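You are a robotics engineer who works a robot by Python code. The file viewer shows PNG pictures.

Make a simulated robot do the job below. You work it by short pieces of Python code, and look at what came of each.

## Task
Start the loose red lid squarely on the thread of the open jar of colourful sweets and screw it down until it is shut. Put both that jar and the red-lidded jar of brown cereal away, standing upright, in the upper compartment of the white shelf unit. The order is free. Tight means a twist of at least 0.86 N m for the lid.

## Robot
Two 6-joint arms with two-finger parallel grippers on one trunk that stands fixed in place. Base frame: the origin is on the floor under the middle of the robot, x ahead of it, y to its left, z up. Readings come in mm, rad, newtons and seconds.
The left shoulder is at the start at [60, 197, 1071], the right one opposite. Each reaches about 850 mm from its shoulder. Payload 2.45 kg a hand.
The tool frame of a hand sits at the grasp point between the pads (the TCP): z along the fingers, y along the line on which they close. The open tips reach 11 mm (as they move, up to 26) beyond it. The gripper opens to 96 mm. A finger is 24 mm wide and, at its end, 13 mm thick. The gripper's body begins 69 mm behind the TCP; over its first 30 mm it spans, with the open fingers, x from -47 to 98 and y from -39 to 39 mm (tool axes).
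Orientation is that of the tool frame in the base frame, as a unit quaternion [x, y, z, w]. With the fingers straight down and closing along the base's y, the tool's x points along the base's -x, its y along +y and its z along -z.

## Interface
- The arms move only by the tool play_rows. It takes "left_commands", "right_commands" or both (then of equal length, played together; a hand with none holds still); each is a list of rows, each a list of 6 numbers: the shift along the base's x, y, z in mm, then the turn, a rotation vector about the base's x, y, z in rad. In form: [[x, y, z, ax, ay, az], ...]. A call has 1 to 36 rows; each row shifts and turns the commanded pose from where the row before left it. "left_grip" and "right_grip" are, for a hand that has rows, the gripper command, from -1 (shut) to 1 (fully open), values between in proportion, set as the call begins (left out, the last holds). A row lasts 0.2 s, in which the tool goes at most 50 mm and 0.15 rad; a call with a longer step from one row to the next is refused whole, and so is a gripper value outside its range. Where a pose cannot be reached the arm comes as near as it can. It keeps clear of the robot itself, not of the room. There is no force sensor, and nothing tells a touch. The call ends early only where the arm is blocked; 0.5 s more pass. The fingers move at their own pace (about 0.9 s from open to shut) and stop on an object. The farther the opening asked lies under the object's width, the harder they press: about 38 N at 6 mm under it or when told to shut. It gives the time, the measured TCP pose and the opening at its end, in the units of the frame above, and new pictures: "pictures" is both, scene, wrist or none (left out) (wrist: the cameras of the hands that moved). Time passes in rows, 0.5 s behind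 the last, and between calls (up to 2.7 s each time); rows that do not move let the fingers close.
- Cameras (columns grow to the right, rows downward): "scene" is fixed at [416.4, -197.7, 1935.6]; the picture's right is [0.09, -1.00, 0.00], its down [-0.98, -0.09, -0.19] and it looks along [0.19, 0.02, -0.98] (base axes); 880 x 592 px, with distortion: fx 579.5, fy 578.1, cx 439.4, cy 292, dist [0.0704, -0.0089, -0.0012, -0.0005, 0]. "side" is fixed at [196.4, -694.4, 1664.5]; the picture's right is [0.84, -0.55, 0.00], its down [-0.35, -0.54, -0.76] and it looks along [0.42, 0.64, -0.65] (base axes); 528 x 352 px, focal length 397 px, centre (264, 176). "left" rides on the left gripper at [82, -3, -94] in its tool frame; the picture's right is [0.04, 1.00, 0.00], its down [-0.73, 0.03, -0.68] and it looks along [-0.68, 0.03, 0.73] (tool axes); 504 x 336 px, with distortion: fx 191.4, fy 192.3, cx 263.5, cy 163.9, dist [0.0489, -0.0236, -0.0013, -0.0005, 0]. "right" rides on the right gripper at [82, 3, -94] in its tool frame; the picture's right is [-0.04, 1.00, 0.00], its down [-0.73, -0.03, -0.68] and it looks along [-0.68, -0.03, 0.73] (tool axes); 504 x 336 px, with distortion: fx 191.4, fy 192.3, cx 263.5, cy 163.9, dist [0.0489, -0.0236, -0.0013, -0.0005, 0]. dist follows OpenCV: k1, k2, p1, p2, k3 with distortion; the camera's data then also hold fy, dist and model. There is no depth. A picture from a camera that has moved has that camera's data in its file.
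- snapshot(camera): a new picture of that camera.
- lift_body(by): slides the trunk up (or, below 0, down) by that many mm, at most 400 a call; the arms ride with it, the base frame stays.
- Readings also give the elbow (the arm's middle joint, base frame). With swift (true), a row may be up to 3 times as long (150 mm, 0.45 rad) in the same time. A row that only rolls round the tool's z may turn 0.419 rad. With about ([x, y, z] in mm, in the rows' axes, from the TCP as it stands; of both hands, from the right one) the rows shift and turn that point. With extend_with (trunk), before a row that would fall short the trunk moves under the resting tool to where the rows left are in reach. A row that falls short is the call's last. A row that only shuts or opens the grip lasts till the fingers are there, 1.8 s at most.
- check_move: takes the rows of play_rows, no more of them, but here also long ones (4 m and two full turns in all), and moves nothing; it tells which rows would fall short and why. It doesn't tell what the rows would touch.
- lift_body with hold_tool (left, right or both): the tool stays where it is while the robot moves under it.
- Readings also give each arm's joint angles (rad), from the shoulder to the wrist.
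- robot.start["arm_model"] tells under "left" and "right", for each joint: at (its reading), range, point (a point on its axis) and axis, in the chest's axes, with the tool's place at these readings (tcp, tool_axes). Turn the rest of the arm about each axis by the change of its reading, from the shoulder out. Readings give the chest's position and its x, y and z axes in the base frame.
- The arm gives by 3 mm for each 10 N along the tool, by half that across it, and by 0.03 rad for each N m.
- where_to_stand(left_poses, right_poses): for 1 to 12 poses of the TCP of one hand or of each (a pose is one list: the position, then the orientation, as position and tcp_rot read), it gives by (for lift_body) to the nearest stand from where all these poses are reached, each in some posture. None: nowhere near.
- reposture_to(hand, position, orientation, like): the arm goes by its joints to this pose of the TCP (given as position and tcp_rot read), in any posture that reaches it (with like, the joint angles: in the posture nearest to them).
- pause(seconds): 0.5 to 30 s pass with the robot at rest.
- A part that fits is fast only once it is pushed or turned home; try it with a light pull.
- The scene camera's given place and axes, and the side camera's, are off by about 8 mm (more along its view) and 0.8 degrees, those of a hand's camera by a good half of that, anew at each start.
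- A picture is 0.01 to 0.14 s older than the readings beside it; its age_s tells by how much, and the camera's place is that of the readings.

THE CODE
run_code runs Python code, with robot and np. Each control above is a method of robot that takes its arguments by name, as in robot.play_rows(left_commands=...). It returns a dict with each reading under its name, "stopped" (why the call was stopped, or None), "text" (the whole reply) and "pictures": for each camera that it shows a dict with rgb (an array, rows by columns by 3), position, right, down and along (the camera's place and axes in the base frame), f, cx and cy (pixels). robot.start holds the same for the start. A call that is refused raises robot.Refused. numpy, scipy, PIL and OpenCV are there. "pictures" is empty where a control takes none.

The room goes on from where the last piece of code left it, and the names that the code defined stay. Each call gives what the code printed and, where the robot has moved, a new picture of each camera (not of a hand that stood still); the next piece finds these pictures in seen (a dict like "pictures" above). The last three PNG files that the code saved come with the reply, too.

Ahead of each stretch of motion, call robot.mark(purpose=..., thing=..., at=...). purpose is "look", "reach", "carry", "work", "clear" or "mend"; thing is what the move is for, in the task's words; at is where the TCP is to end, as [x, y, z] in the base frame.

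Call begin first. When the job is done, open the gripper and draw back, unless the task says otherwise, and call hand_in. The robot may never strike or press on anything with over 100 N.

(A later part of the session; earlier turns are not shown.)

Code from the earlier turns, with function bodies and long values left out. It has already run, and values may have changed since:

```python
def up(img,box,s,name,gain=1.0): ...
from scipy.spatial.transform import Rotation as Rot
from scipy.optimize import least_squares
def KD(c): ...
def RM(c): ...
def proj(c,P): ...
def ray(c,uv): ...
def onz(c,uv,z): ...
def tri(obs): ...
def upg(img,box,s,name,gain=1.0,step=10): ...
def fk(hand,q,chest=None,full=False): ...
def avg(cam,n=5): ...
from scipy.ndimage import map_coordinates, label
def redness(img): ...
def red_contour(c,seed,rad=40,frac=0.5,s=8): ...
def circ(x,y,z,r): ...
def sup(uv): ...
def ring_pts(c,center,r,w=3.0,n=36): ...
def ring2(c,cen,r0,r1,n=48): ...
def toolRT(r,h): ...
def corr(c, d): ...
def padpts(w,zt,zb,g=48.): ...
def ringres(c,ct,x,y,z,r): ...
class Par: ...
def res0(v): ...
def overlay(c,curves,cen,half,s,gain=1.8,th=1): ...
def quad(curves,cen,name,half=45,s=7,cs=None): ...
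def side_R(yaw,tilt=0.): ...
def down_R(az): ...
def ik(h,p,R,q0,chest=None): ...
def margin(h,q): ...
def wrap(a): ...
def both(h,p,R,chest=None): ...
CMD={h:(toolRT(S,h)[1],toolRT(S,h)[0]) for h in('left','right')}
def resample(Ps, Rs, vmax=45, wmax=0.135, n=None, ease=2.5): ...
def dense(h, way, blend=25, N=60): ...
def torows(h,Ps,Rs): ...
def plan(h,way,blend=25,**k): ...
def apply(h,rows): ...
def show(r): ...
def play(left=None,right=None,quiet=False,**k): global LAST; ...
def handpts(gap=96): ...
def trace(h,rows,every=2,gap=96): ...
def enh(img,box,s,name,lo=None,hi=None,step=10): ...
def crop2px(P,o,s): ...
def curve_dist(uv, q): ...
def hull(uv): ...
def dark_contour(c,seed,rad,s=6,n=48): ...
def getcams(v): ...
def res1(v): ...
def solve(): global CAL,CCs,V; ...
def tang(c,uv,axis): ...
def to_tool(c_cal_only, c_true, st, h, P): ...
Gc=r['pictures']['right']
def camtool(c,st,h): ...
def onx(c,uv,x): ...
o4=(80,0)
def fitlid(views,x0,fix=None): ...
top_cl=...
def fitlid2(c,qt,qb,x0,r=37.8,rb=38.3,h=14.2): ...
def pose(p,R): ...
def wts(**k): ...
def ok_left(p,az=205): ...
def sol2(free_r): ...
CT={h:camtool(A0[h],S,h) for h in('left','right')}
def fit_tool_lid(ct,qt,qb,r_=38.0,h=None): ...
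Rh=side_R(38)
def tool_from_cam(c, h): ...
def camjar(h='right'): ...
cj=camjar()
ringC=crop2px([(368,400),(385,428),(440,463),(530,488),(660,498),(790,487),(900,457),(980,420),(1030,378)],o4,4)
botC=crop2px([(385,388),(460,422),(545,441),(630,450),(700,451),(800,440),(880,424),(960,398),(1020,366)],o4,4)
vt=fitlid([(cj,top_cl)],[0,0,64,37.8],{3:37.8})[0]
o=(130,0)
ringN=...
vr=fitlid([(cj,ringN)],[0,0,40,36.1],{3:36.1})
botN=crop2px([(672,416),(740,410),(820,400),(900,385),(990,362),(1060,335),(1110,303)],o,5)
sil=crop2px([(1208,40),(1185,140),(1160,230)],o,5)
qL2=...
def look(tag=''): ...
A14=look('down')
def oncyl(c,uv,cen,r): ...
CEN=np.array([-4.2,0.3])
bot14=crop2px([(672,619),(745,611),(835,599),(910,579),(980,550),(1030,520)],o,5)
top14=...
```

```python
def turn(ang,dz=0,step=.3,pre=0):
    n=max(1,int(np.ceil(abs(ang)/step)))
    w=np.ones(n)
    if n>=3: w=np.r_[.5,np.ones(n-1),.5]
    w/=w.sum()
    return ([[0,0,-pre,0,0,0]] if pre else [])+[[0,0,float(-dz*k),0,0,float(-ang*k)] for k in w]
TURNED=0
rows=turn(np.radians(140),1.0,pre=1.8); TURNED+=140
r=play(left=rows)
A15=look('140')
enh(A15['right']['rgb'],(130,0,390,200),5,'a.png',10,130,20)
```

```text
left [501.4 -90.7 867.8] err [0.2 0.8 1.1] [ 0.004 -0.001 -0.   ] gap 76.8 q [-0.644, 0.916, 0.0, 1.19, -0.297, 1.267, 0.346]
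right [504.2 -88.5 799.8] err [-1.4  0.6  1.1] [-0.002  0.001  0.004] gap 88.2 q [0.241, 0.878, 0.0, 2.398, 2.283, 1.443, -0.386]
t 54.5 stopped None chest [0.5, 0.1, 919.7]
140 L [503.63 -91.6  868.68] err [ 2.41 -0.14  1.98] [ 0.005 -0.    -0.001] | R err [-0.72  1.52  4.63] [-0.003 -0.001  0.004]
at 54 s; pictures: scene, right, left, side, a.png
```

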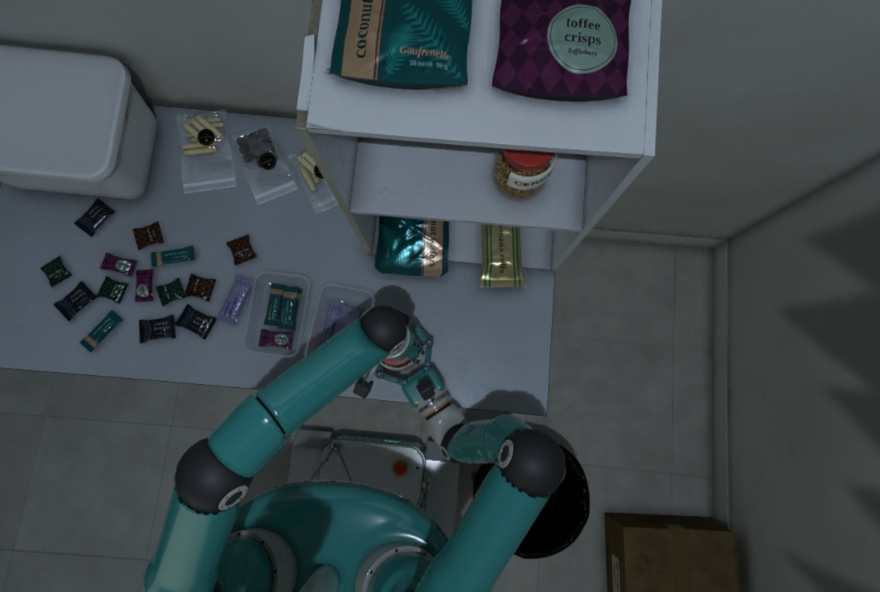

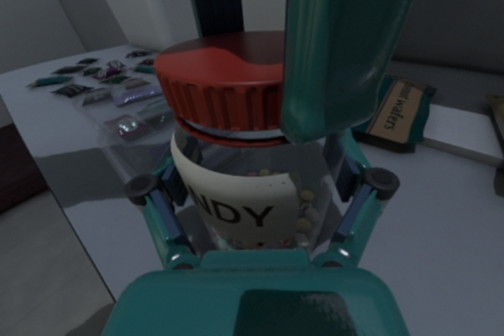

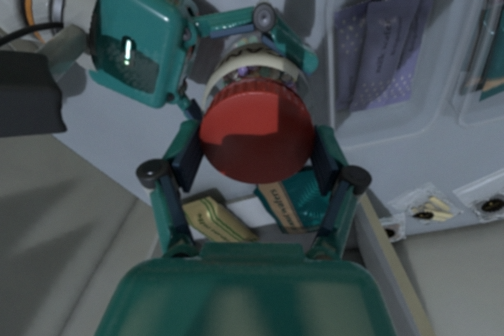

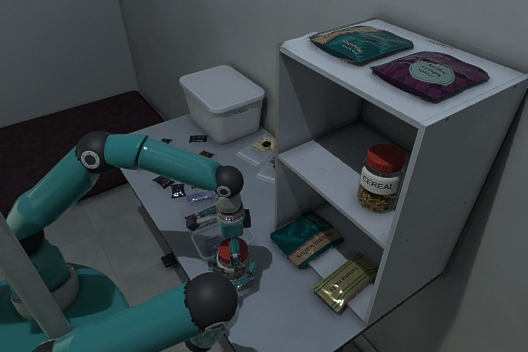

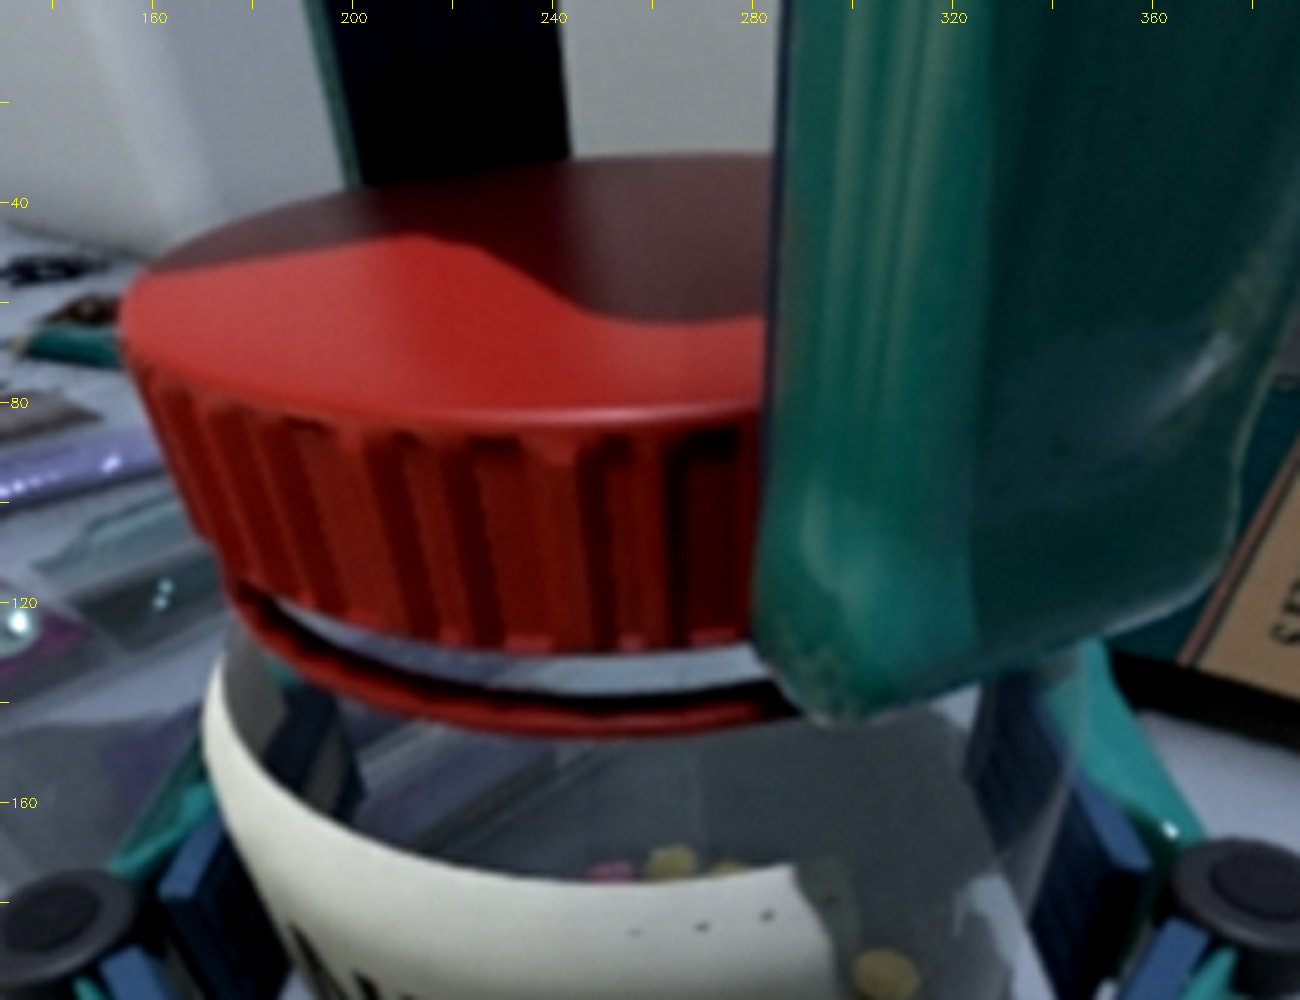

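```python
def edge_profile(c,cen,r,az,z0,z1,ch='red'):
    zs=np.arange(z0,z1,.05);a=np.radians(az)
    P=np.c_[np.full(len(zs),cen[0]-r*np.cos(a)),np.full(len(zs),cen[1]-r*np.sin(a)),zs];uv=proj(cj,P)
    im=c['rgb'];f=im[...,1]+im[...,2]
    return zs,map_coordinates(f,[uv[:,1],uv[:,0]],order=3)
def gap_edges(c,azs,cen=CEN,z0=39.5,z1=52):
    out=[]
    for az in azs:
        zs,v=edge_profile(c,cen,38.,az,z0,z1); g=np.gradient(v)
        out.append((az,round(zs[g.argmax()],2),round(zs[g.argmin()],2)))
    return out
print('down',gap_edges(A14['right'],(8,12,16,20)))
print('140',gap_edges(A15['right'],(-35,-25,-15,-5,5,12)))
Gcf=dict(Gc);Gcf['rgb']=Gc['rgb'].astype(float)
print('cereal',gap_edges(Gcf,(-25,-20,-15,-10,-5),vt,44,56))
top15=crop2px([(118,315),(150,265),(240,215),(360,186),(570,160),(680,154),(770,155),(770,408),(620,421),(480,421),(330,404),(200,372)],o,5)
print(fitlid([(cj,top15)],[-4,0,60,37.8],{3:37.8}))
```

```text
down [(8, np.float64(42.4), np.float64(47.6)), (12, np.float64(42.5), np.float64(47.35)), (16, np.float64(42.55), np.float64(47.2)), (20, np.float64(42.55), np.float64(47.2))]
140 [(-35, np.float64(44.6), np.float64(46.0)), (-25, np.float64(43.4), np.float64(45.65)), (-15, np.float64(42.75), np.float64(45.25)), (-5, np.float64(42.45), np.float64(45.3)), (5, np.float64(42.45), np.float64(45.35)), (12, np.float64(42.45), np.float64(45.25))]
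cereal [(-25, np.float64(47.95), np.float64(44.0)), (-20, np.float64(47.8), np.float64(49.25)), (-15, np.float64(47.7), np.float64(49.25)), (-10, np.float64(47.75), np.float64(49.35)), (-5, np.float64(47.65), np.float64(49.3))]
(array([-5.083, -0.915, 59.696, 37.8  ]), np.float64(0.4900203871632563))
at 54 s; pictures: none, as the robot has not moved
```

```python
rows=turn(np.radians(75),1.4); TURNED+=75
r=play(left=rows)
A16=look(str(TURNED))
print(gap_edges(A16['right'],(-15,-5,5,12,20,28)))
enh(A16['right']['rgb'],(130,0,390,200),5,'a.png',10,130,20)
```

```text
left [499.  -91.8 866.8] err [-2.2 -0.3  1.5] [-0.003  0.    -0.006] gap 76.8 q [-0.642, 0.911, 0.0, 1.201, -0.291, 1.253, -0.969]
right [504.5 -88.3 799.8] err [-1.1  0.8  1.1] [-0.003  0.004  0.001] gap 88.2 q [0.239, 0.876, 0.0, 2.396, 2.286, 1.438, -0.382]
t 56.1 stopped None chest [0.4, 0.2, 919.7]
215 L [503.56 -93.07 867.01] err [ 2.33 -1.61  1.71] [-0.001  0.    -0.003] | R err [0.07 2.3  4.1 ] [-0.004  0.004  0.003]
[(-15, np.float64(42.75), np.float64(44.55)), (-5, np.float64(42.5), np.float64(44.55)), (5, np.float64(42.4), np.float64(44.45)), (12, np.float64(42.4), np.float64(44.45)), (20, np.float64(42.6), np.float64(44.45)), (28, np.float64(42.7), np.float64(44.35))]
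at 56 s; pictures: scene, right, left, side, a.png
```

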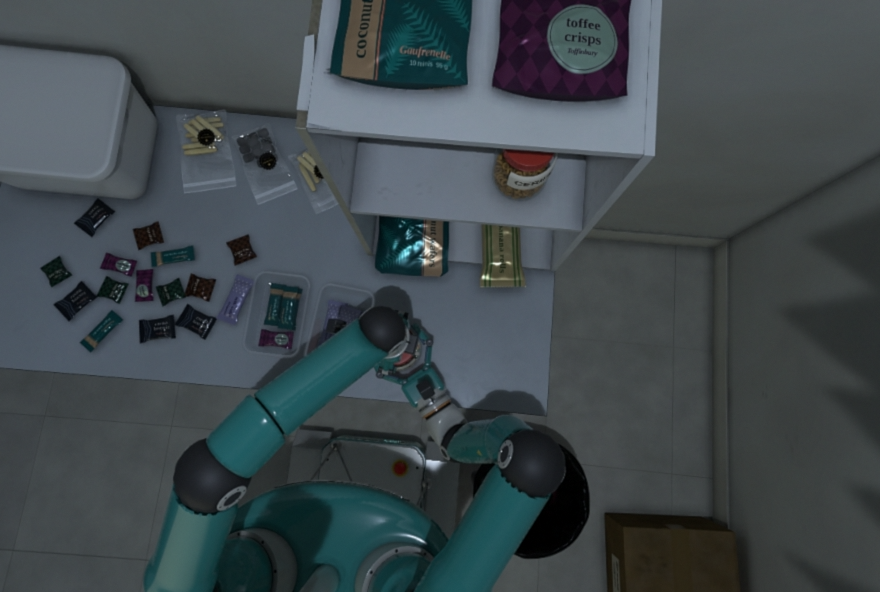

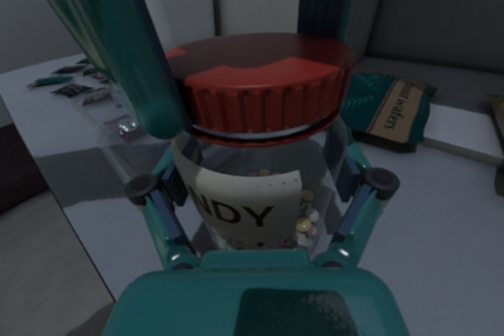

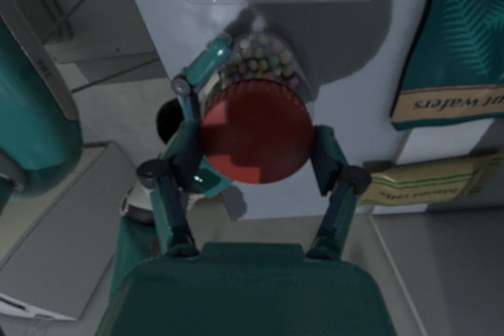

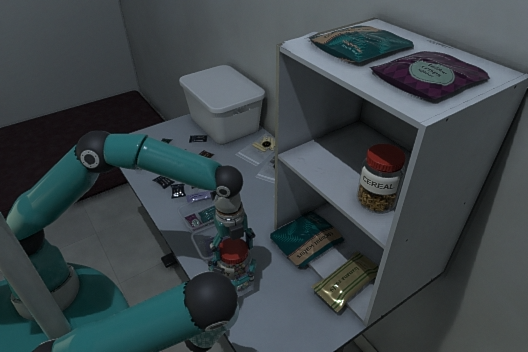

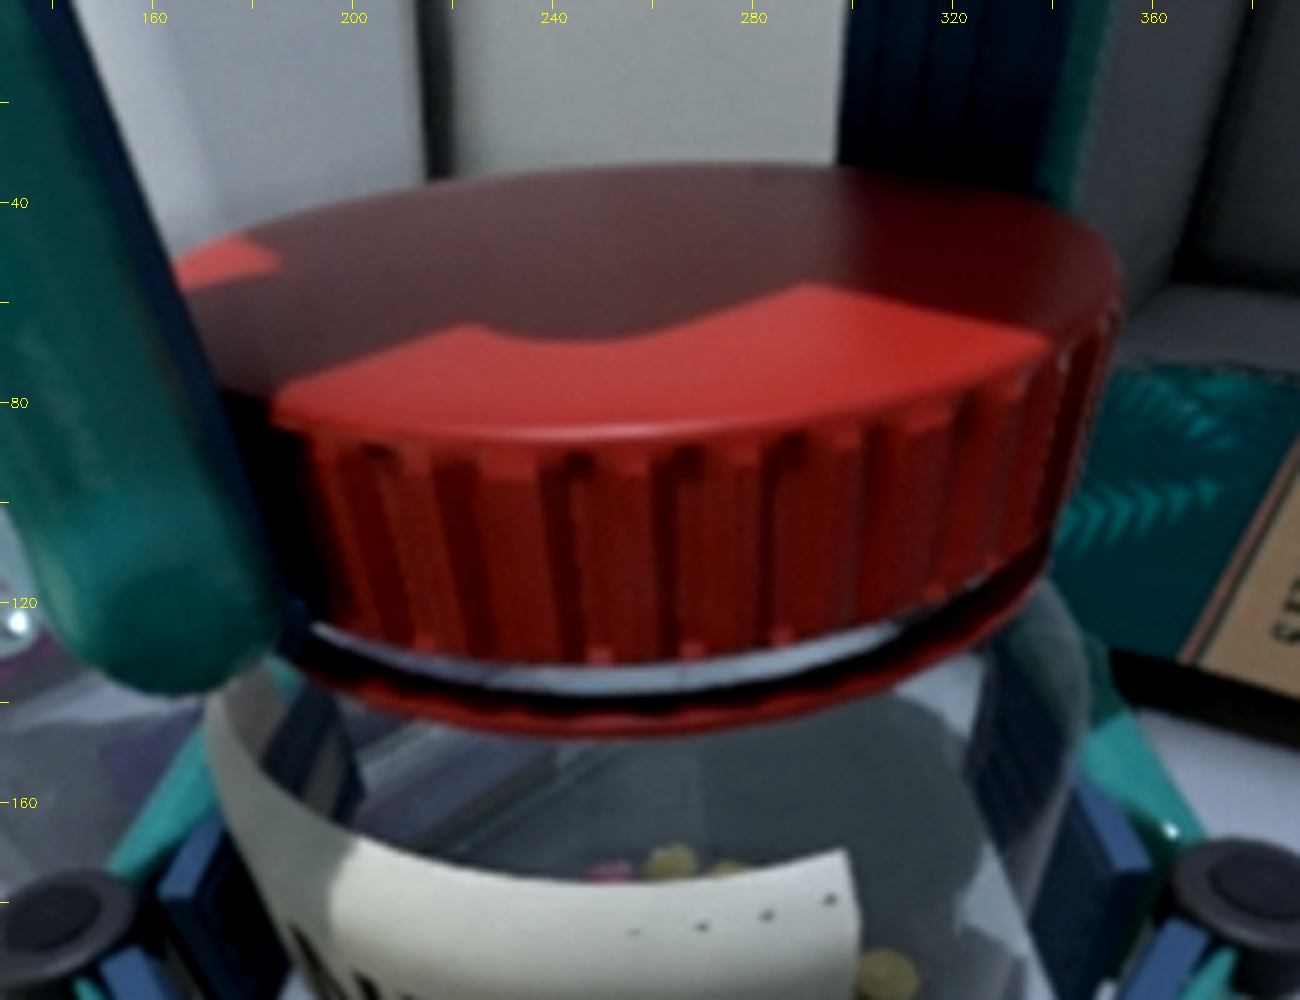

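```python
rows=turn(np.radians(50),0.55,step=.25); TURNED+=50
r=play(left=rows)
A17=look(str(TURNED))
print(gap_edges(A17['right'],(-25,-15,-5,5,12,20,28)))
enh(A17['right']['rgb'],(130,0,390,200),5,'a.png',10,130,20)
```

```text
left [499.2 -92.3 866.3] err [-2.  -0.8  1.5] [-0.009  0.002  0.037] gap 76.8 q [-0.641, 0.915, 0.0, 1.197, -0.284, 1.253, -1.805]
right [505.5 -88.5 801.3] err [-0.1  0.6  2.6] [-0.001  0.004 -0.034] gap 87.6 q [0.225, 0.885, 0.0, 2.41, 2.335, 1.471, -0.4]
t 57.4 stopped None chest [0.4, 0.3, 919.8]
265 L [500.04 -94.6  867.64] err [-1.18 -3.14  2.89] [-0.008  0.005  0.037] | R err [1.3  2.6  3.63] [-0.001  0.001 -0.032]
[(-25, np.float64(43.0), np.float64(44.3)), (-15, np.float64(42.7), np.float64(44.1)), (-5, np.float64(42.4), np.float64(43.95)), (5, np.float64(42.25), np.float64(43.8)), (12, np.float64(42.35), np.float64(43.85)), (20, np.float64(42.4), np.float64(43.95)), (28, np.float64(42.65), np.float64(44.1))]
at 57 s; pictures: scene, right, left, side, a.png
```

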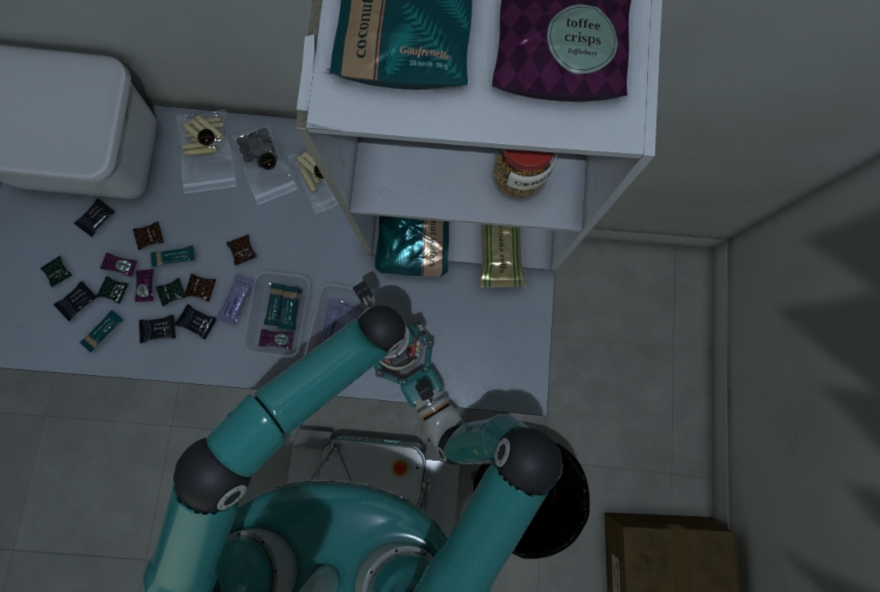

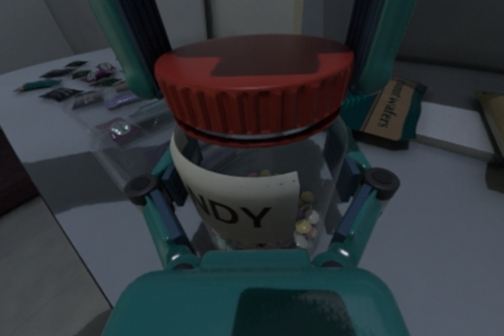

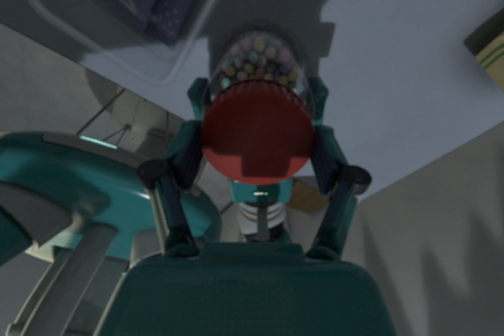

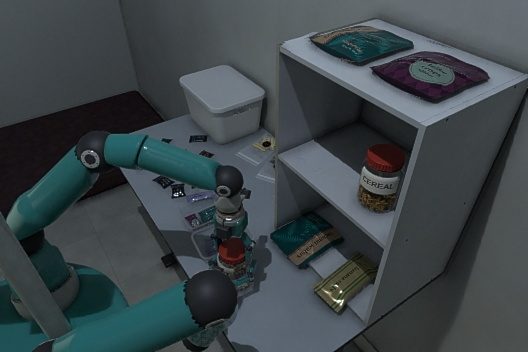

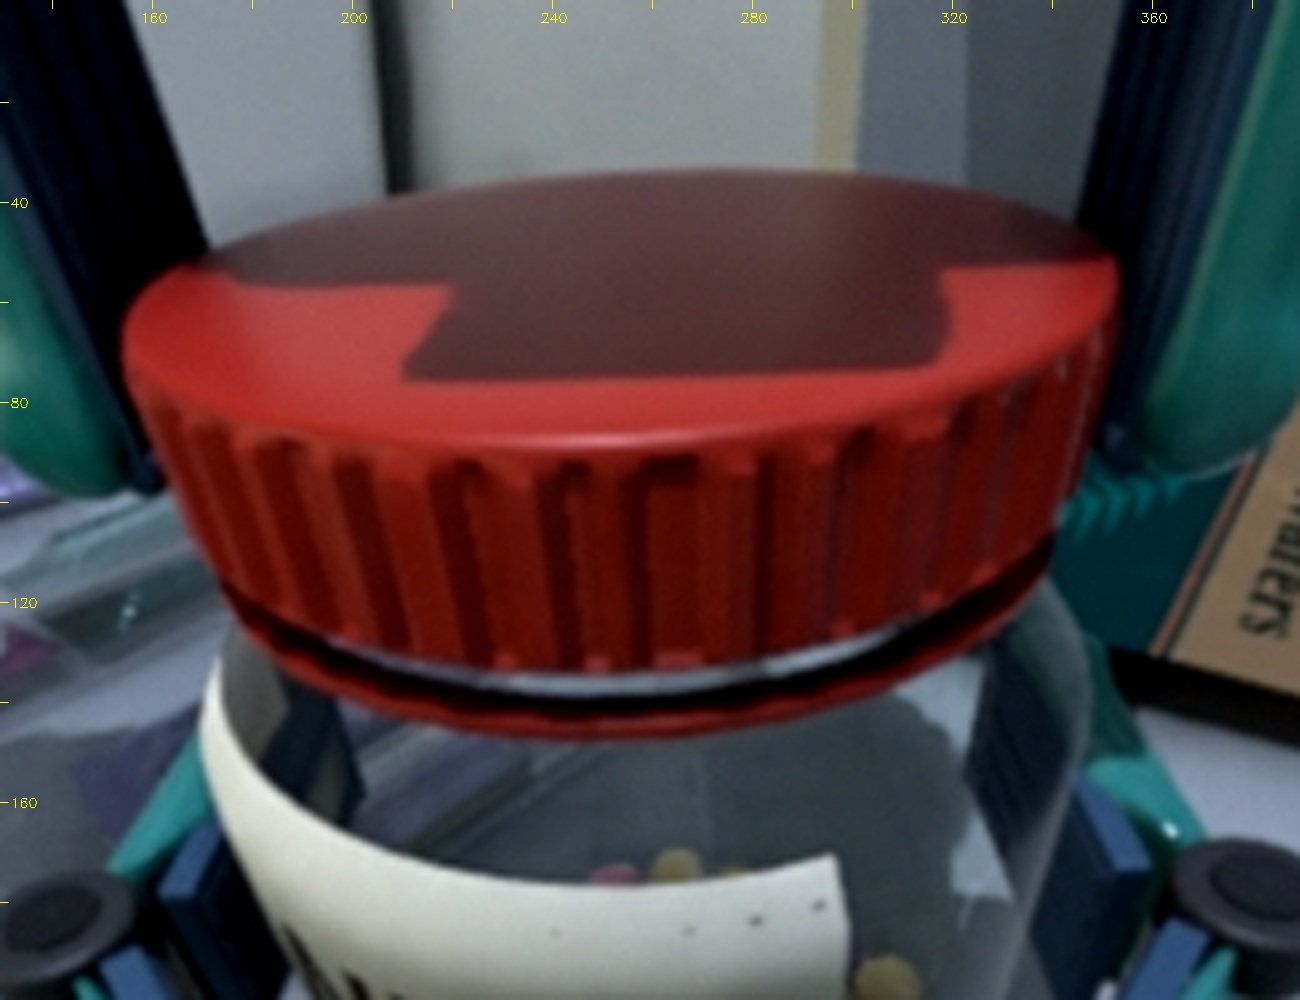

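```python
r=play(left=[[0,0,0,0,0,-.04],[0,0,0,0,0,-.03]]); TURNED+=4
A18=look(str(TURNED))
print(gap_edges(A18['right'],(-25,-15,-5,5,12,20,28)))
enh(np.vstack([A17['right']['rgb'][70:200],A18['right']['rgb'][70:200]]),(130,0,390,260),4,'a.png',10,130,20)
```

```text
left [499.  -92.4 865.4] err [-2.2 -0.9  0.6] [-0.012 -0.001  0.03 ] gap 76.8 q [-0.641, 0.909, 0.0, 1.206, -0.286, 1.244, -1.878]
right [505.6 -88.4 801.3] err [-0.   0.7  2.6] [-0.004  0.004 -0.03 ] gap 86.0 q [0.225, 0.881, 0.0, 2.409, 2.332, 1.463, -0.398]
t 58.0 stopped None chest [0.5, 0.3, 919.7]
269 L [500.44 -95.48 867.05] err [-0.79 -4.02  2.3 ] [-0.011  0.003  0.032] | R err [2.05 1.27 2.98] [-0.005  0.004 -0.028]
[(-25, np.float64(42.25), np.float64(43.4)), (-15, np.float64(41.9), np.float64(43.4)), (-5, np.float64(41.75), np.float64(43.2)), (5, np.float64(41.85), np.float64(43.2)), (12, np.float64(41.65), np.float64(43.15)), (20, np.float64(41.85), np.float64(43.2)), (28, np.float64(42.0), np.float64(43.25))]
at 58 s; pictures: scene, right, left, side, a.png
```

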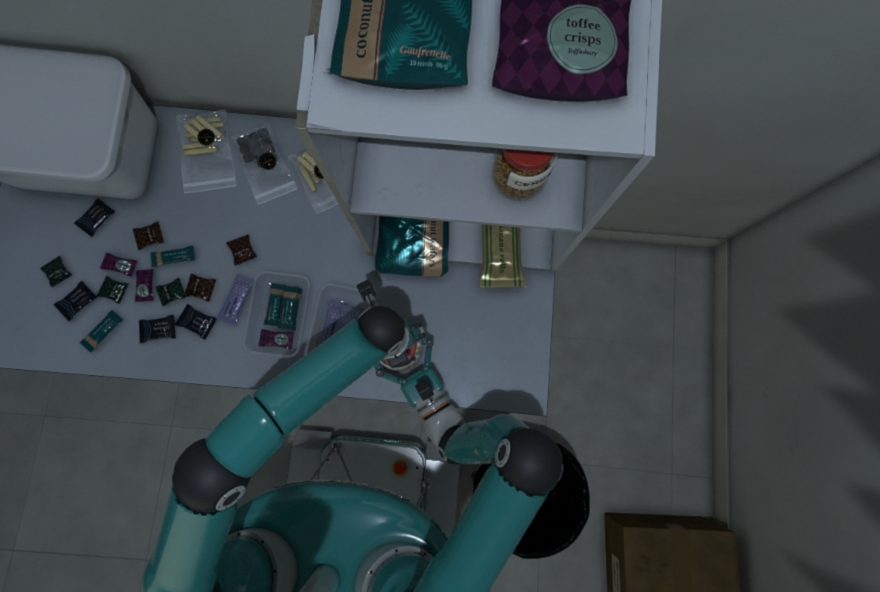

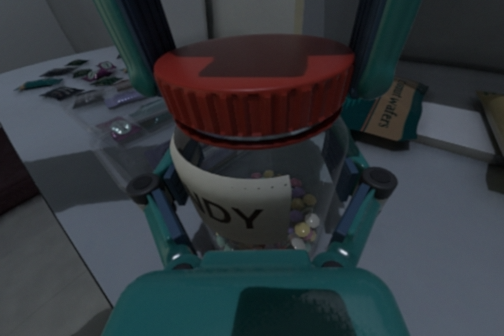

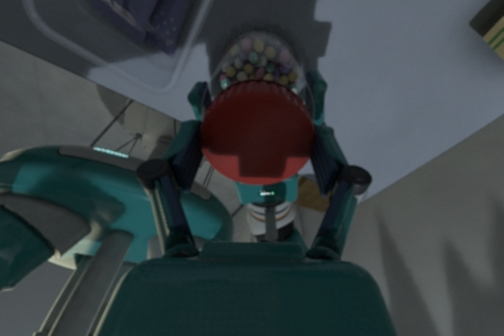

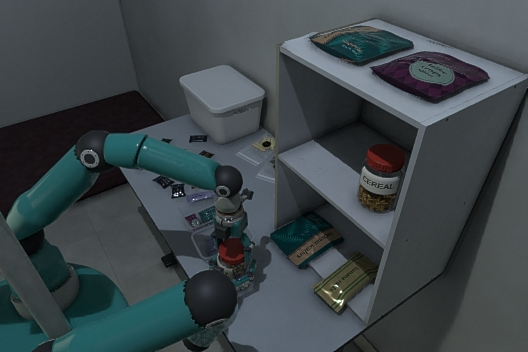

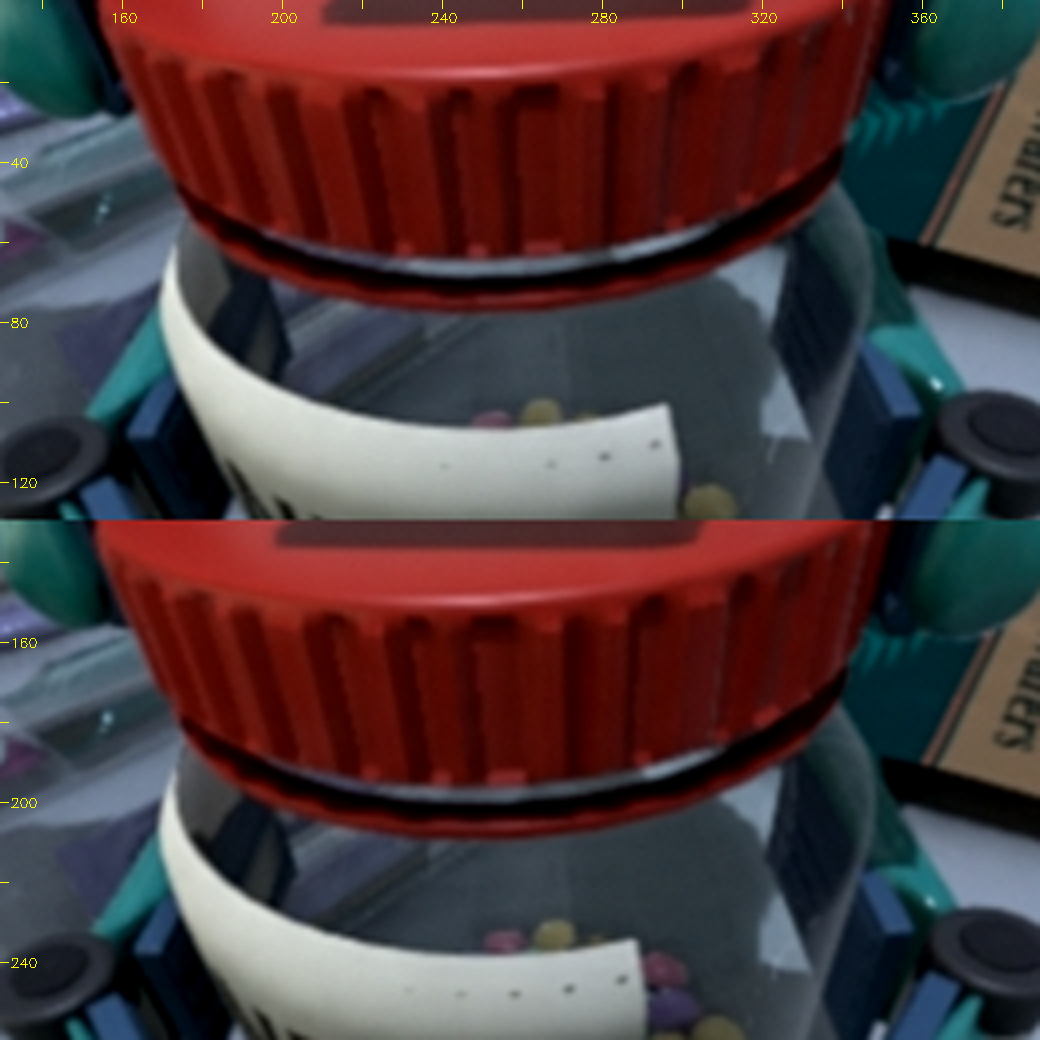

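```python
g,Rn=CMD['left']
away=np.array([430,110,1010.])
rowsL=plan('left',[(g+[0,0,55],Rn),(away,Rn)],blend=25,vmax=45,ease=3)
trace('left',rowsL,2)
ck=robot.check_move(left_commands=rowsL)['text'];print(ck)
if ck.startswith('every'):
    robot.mark(purpose='clear',thing='loose red lid',at=away.tolist())
    r=play(left=[[0.]*6],left_grip=0.92)
    if r['left_finger_gap']>88: r=play(left=rowsL)
    A19=look('free')
    print(gap_edges(A19['right'],(-25,-15,-5,5,12,20,28)))
    enh(A19['right']['rgb'],(100,0,420,260),4,'a.png',10,130,20)
```

```text
0 [501. -91. 871.] z [ 0.  0. -1.] [-0.64  0.92  1.18 -0.29  1.27 -1.91] m0.74 dq0.03 e0.000 box [ 446. -161.  860.] [ 607.  -22. 1093.]
2 [498. -81. 922.] z [ 0.  0. -1.] [-0.66  0.86  1.12 -0.28  1.4  -1.93] m0.61 dq0.07 e0.000 box [ 442. -150.  911.] [ 604.  -12. 1144.]
4 [473. -12. 955.] z [ 0.  0. -1.] [-0.6   0.63  1.35 -0.29  1.37 -1.98] m0.63 dq0.11 e0.000 box [418. -81. 944.] [ 579.   57. 1177.]
6 [449.  58. 987.] z [ 0.  0. -1.] [-0.53  0.43  1.5  -0.3   1.4  -2.06] m0.61 dq0.10 e0.000 box [393. -12. 976.] [ 555.  127. 1209.]
8 [ 432.  104. 1007.] z [ 0.  0. -1.] [-0.48  0.31  1.56 -0.31  1.44 -2.12] m0.56 dq0.04 e0.000 box [377.  35. 996.] [ 538.  173. 1229.]
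9 [ 430.  110. 1010.] z [ 0.  0. -1.] [-0.47  0.3   1.57 -0.31  1.45 -2.13] m0.56 dq0.01 e0.000 box [375.  41. 999.] [ 536.  179. 1232.]
every row is in reach
left [499.6 -90.5 864.7] err [-1.6  1.  -0.1] [-0.003  0.003 -0.003] gap 91.8 q [-0.639, 0.911, 0.0, 1.206, -0.291, 1.25, -1.911]
right [505.1 -89.6 801.9] err [-0.5 -0.5  3.2] [-0.001  0.001 -0.001] gap 86.0 q [0.241, 0.876, 0.0, 2.396, 2.285, 1.442, -0.379]
t 58.7 stopped None chest [0.6, 0.2, 919.7]
left [ 429.1  110.9 1010.1] err [-0.9  0.9  0.1] [-0.002  0.002 -0.005] gap 92.0 q [-0.471, 0.293, 0.0, 1.564, -0.309, 1.454, -2.143]
right [504.7 -89.2 801.9] err [-0.9 -0.1  3.2] [ 0.     0.003 -0.002] gap 86.0 q [0.241, 0.876, 0.0, 2.398, 2.286, 1.442, -0.38]
t 61.1 stopped None chest [0.5, 0.2, 919.7]
free L [ 431.04  106.45 1010.32] err [ 1.04 -3.55  0.32] [-0.002  0.002 -0.004] | R err [0.18 0.99 3.64] [-0.     0.004  0.002]
[(-25, np.float64(42.25), np.float64(43.55)), (-15, np.float64(41.95), np.float64(43.35)), (-5, np.float64(41.95), np.float64(43.25)), (5, np.float64(41.85), np.float64(43.3)), (12, np.float64(41.8), np.float64(43.3)), (20, np.float64(41.85), np.float64(43.35)), (28, np.float64(42.1), np.float64(43.35))]
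at 61 s; pictures: scene, right, left, side, a.png
```

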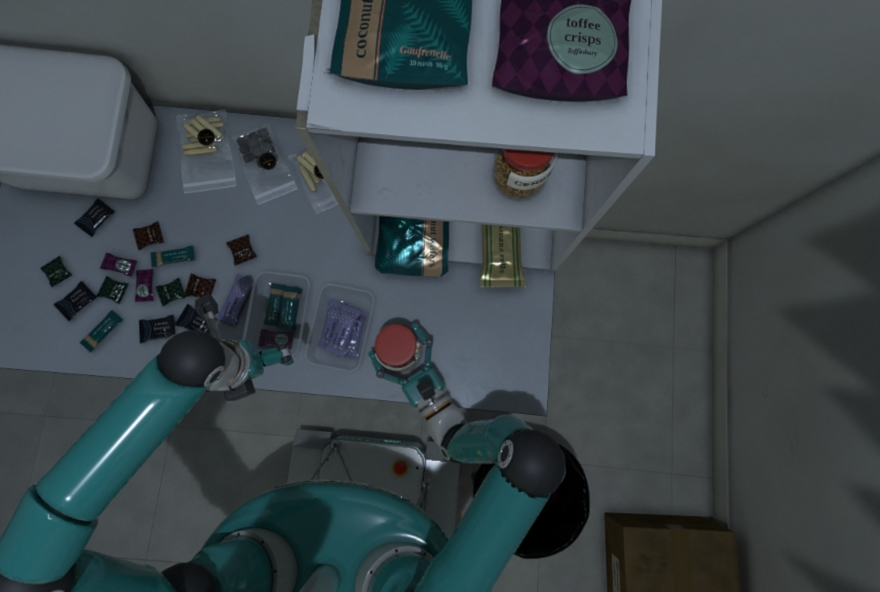

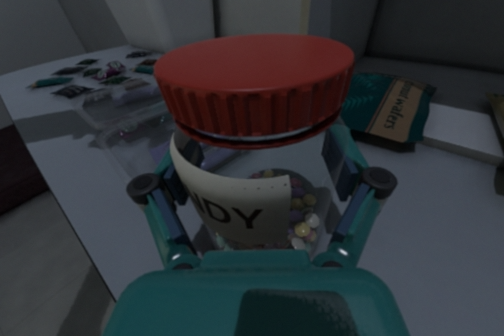

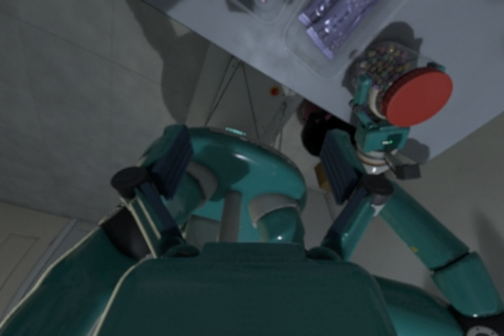

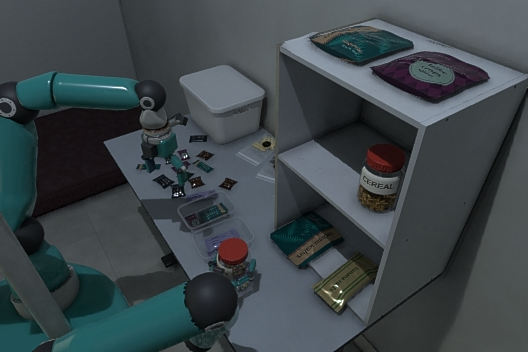

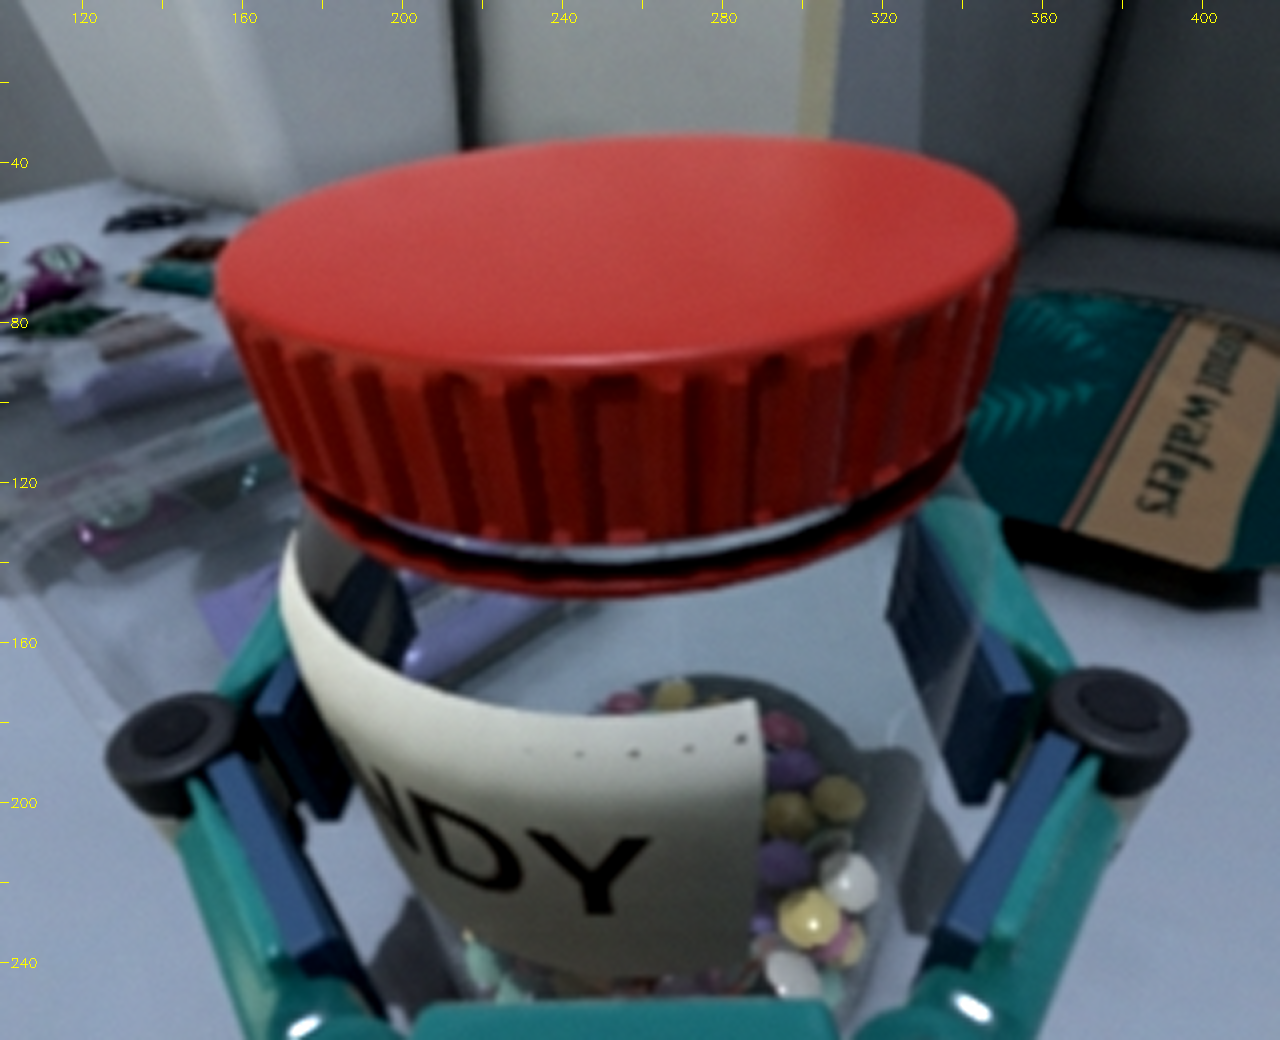

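```python
g,_=CMD['right']; zS=g[2]+300; Rp=side_R(28)
way=[(g+[0,0,60],Rh),([560,-130,1020],side_R(32)),([595,-152,zS+25],Rp)]
allrows=plan('right',way+[([770,-124,zS+22],Rp),([786,-120,zS+10],Rp),([786,-120,zS],Rp)],blend=20,vmax=32)
trace('right',allrows,2,86)
ck=robot.check_move(right_commands=allrows)['text'];print(ck)
if ck.startswith('every'):
    robot.mark(purpose='carry',thing='jar of colourful sweets',at=[786,-120,round(zS)])
    r=play(right=plan('right',[(g+[0,0,15],Rh)],vmax=6,ease=1.5))
    B=avg('right',2); ch=np.abs(B['rgb'][45:130,175:330]-A19['right']['rgb'][45:130,175:330]).mean(); print('lid image change',ch,gap_edges(B,(-5,5,12)))
    if ch<4 and r['right_finger_gap']>84:
        r=play(right=plan('right',way,blend=40,vmax=30,ease=4))
        B2=avg('right',2); print(gap_edges(B2,(-5,5,12)))
```

```text
0 [506. -89. 805.] z [ 0.79  0.62 -0.  ] [ 0.24  0.87  2.39  2.28  1.44 -0.38] m0.17 dq0.00 e0.000 box [ 306. -257.  758.] [549. -38. 915.]
2 [507. -90. 854.] z [ 0.79  0.62 -0.  ] [ 0.18  0.7   2.45  2.33  1.36 -0.29] m0.12 dq0.11 e0.000 box [ 307. -258.  807.] [550. -39. 964.]
4 [ 524. -103.  912.] z [0.81 0.59 0.  ] [ 0.13  0.51  2.43  2.37  1.21 -0.14] m0.14 dq0.09 e0.000 box [ 321. -266.  865.] [ 566.  -51. 1022.]
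6 [ 543. -117.  970.] z [0.83 0.56 0.  ] [0.08 0.34 2.36 2.39 1.04 0.01] m0.21 dq0.09 e0.000 box [ 336. -274.  923.] [ 583.  -65. 1080.]
8 [ 562. -131. 1027.] z [0.85 0.53 0.  ] [0.04 0.23 2.25 2.37 0.85 0.15] m0.32 dq0.09 e0.000 box [ 352. -282.  980.] [ 601.  -78. 1137.]
10 [ 582. -144. 1084.] z [0.87 0.49 0.  ] [-0.01  0.15  2.11  2.32  0.67  0.3 ] m0.46 dq0.09 e0.000 box [ 369. -288. 1037.] [ 619.  -89. 1194.]
12 [ 620. -148. 1123.] z [0.88 0.47 0.  ] [-0.05  0.2   1.9   2.24  0.53  0.45] m0.62 dq0.12 e0.000 box [ 405. -288. 1076.] [ 656.  -93. 1233.]
14 [ 681. -138. 1122.] z [0.88 0.47 0.  ] [-0.06  0.37  1.66  2.16  0.48  0.54] m0.70 dq0.13 e0.000 box [ 466. -278. 1075.] [ 717.  -84. 1232.]
16 [ 742. -128. 1121.] z [0.88 0.47 0.  ] [-0.07  0.56  1.36  1.98  0.42  0.75] m0.88 dq0.16 e0.000 box [ 527. -268. 1074.] [ 778.  -74. 1231.]
18 [ 786. -120. 1105.] z [0.88 0.47 0.  ] [-0.07  0.72  1.13  1.83  0.4   0.91] m1.03 dq0.06 e0.000 box [ 571. -260. 1058.] [ 822.  -65. 1215.]
19 [ 786. -120. 1099.] z [0.88 0.47 0.  ] [-0.07  0.73  1.15  1.87  0.41  0.87] m0.99 dq0.04 e0.000 box [ 571. -260. 1052.] [ 822.  -65. 1209.]
every row is in reach
left [ 429.2  110.6 1010. ] err [-0.8  0.6  0. ] [-0.002  0.002 -0.003] gap 92.0 q [-0.471, 0.295, 0.0, 1.562, -0.311, 1.454, -2.142]
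right [504.8 -88.3 815.3] err [-0.8  0.8  1.6] [ 0.     0.003 -0.002] gap 86.0 q [0.223, 0.826, 0.0, 2.417, 2.299, 1.422, -0.356]
t 62.2 stopped None chest [0.5, 0.2, 919.7]
lid image change 4.78010963525195 [(-5, np.float64(41.75), np.float64(43.3)), (5, np.float64(41.75), np.float64(43.25)), (12, np.float64(41.7), np.float64(43.35))]
at 62 s; pictures: scene, right, side
```

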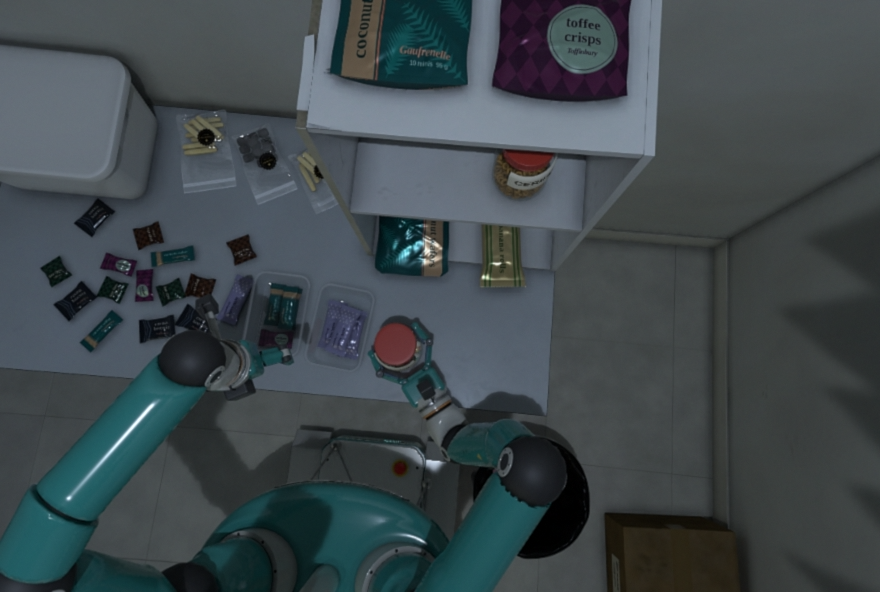

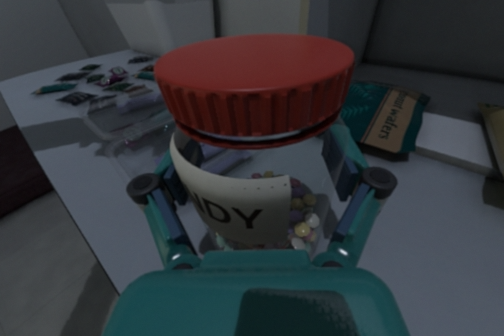

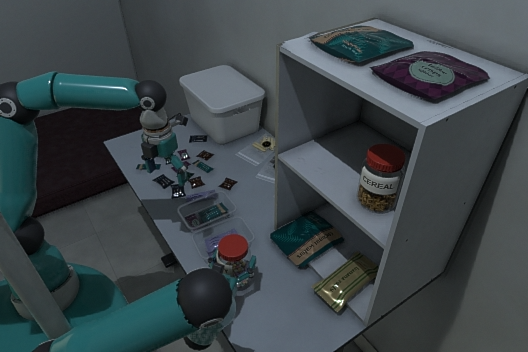

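```python
r=play(right=plan('right',way,blend=40,vmax=30,ease=4))
B2=avg('right',2); ge=gap_edges(B2,(-5,5,12)); print(ge)
if r['right_finger_gap']>84 and abs(np.median([a[2] for a in ge])-43.3)<1.0 and 'out of reach' not in r['text']:
    rows=plan('right',[([770,-124,zS+22],Rp),([786,-120,zS+10],Rp)],blend=15,vmax=28,ease=3)+[[0,0,-4.5,0,0,0],[0,0,-3.5,0,0,0],[0,0,-2.3,0,0,0]]
    ck=robot.check_move(right_commands=rows)['text'];print(ck)
    if ck.startswith('every'):
        r=play(right=rows)
        B3=avg('right',3); print(gap_edges(B3,(-5,5,12)))
        upg(avg('side',3)['rgb'],(260,90,430,260),6,'b.png',1.8,20)
```

```text
left [ 429.3  110.6 1009.9] err [-0.7  0.6 -0.1] [-0.002  0.002 -0.003] gap 92.0 q [-0.471, 0.295, 0.0, 1.562, -0.311, 1.454, -2.142]
right [ 594.6 -151.6 1125.8] err [-0.4  0.4  2.1] [ 0.001  0.    -0.002] gap 86.0 q [-0.049, 0.117, 0.0, 1.984, 2.251, 0.536, 0.438]
t 65.6 stopped None chest [0.6, 0.2, 919.7]
[(-5, np.float64(41.75), np.float64(43.25)), (5, np.float64(41.75), np.float64(43.25)), (12, np.float64(41.8), np.float64(43.3))]
every row is in reach
left [ 429.3  110.6 1009.9] err [-0.7  0.6 -0.1] [-0.002  0.002 -0.003] gap 92.0 q [-0.471, 0.295, 0.0, 1.564, -0.311, 1.454, -2.142]
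right [ 786.5 -119.2 1102.9] err [0.5 0.8 4.5] [ 0.003 -0.001 -0.003] gap 86.0 q [-0.072, 0.721, 0.0, 1.14, 1.854, 0.403, 0.89]
t 68.8 stopped None chest [0.5, 0.2, 919.8]
[(-5, np.float64(41.95), np.float64(40.1)), (5, np.float64(41.85), np.float64(39.95)), (12, np.float64(41.9), np.float64(40.35))]
at 69 s; pictures: scene, right, side, b.png
```

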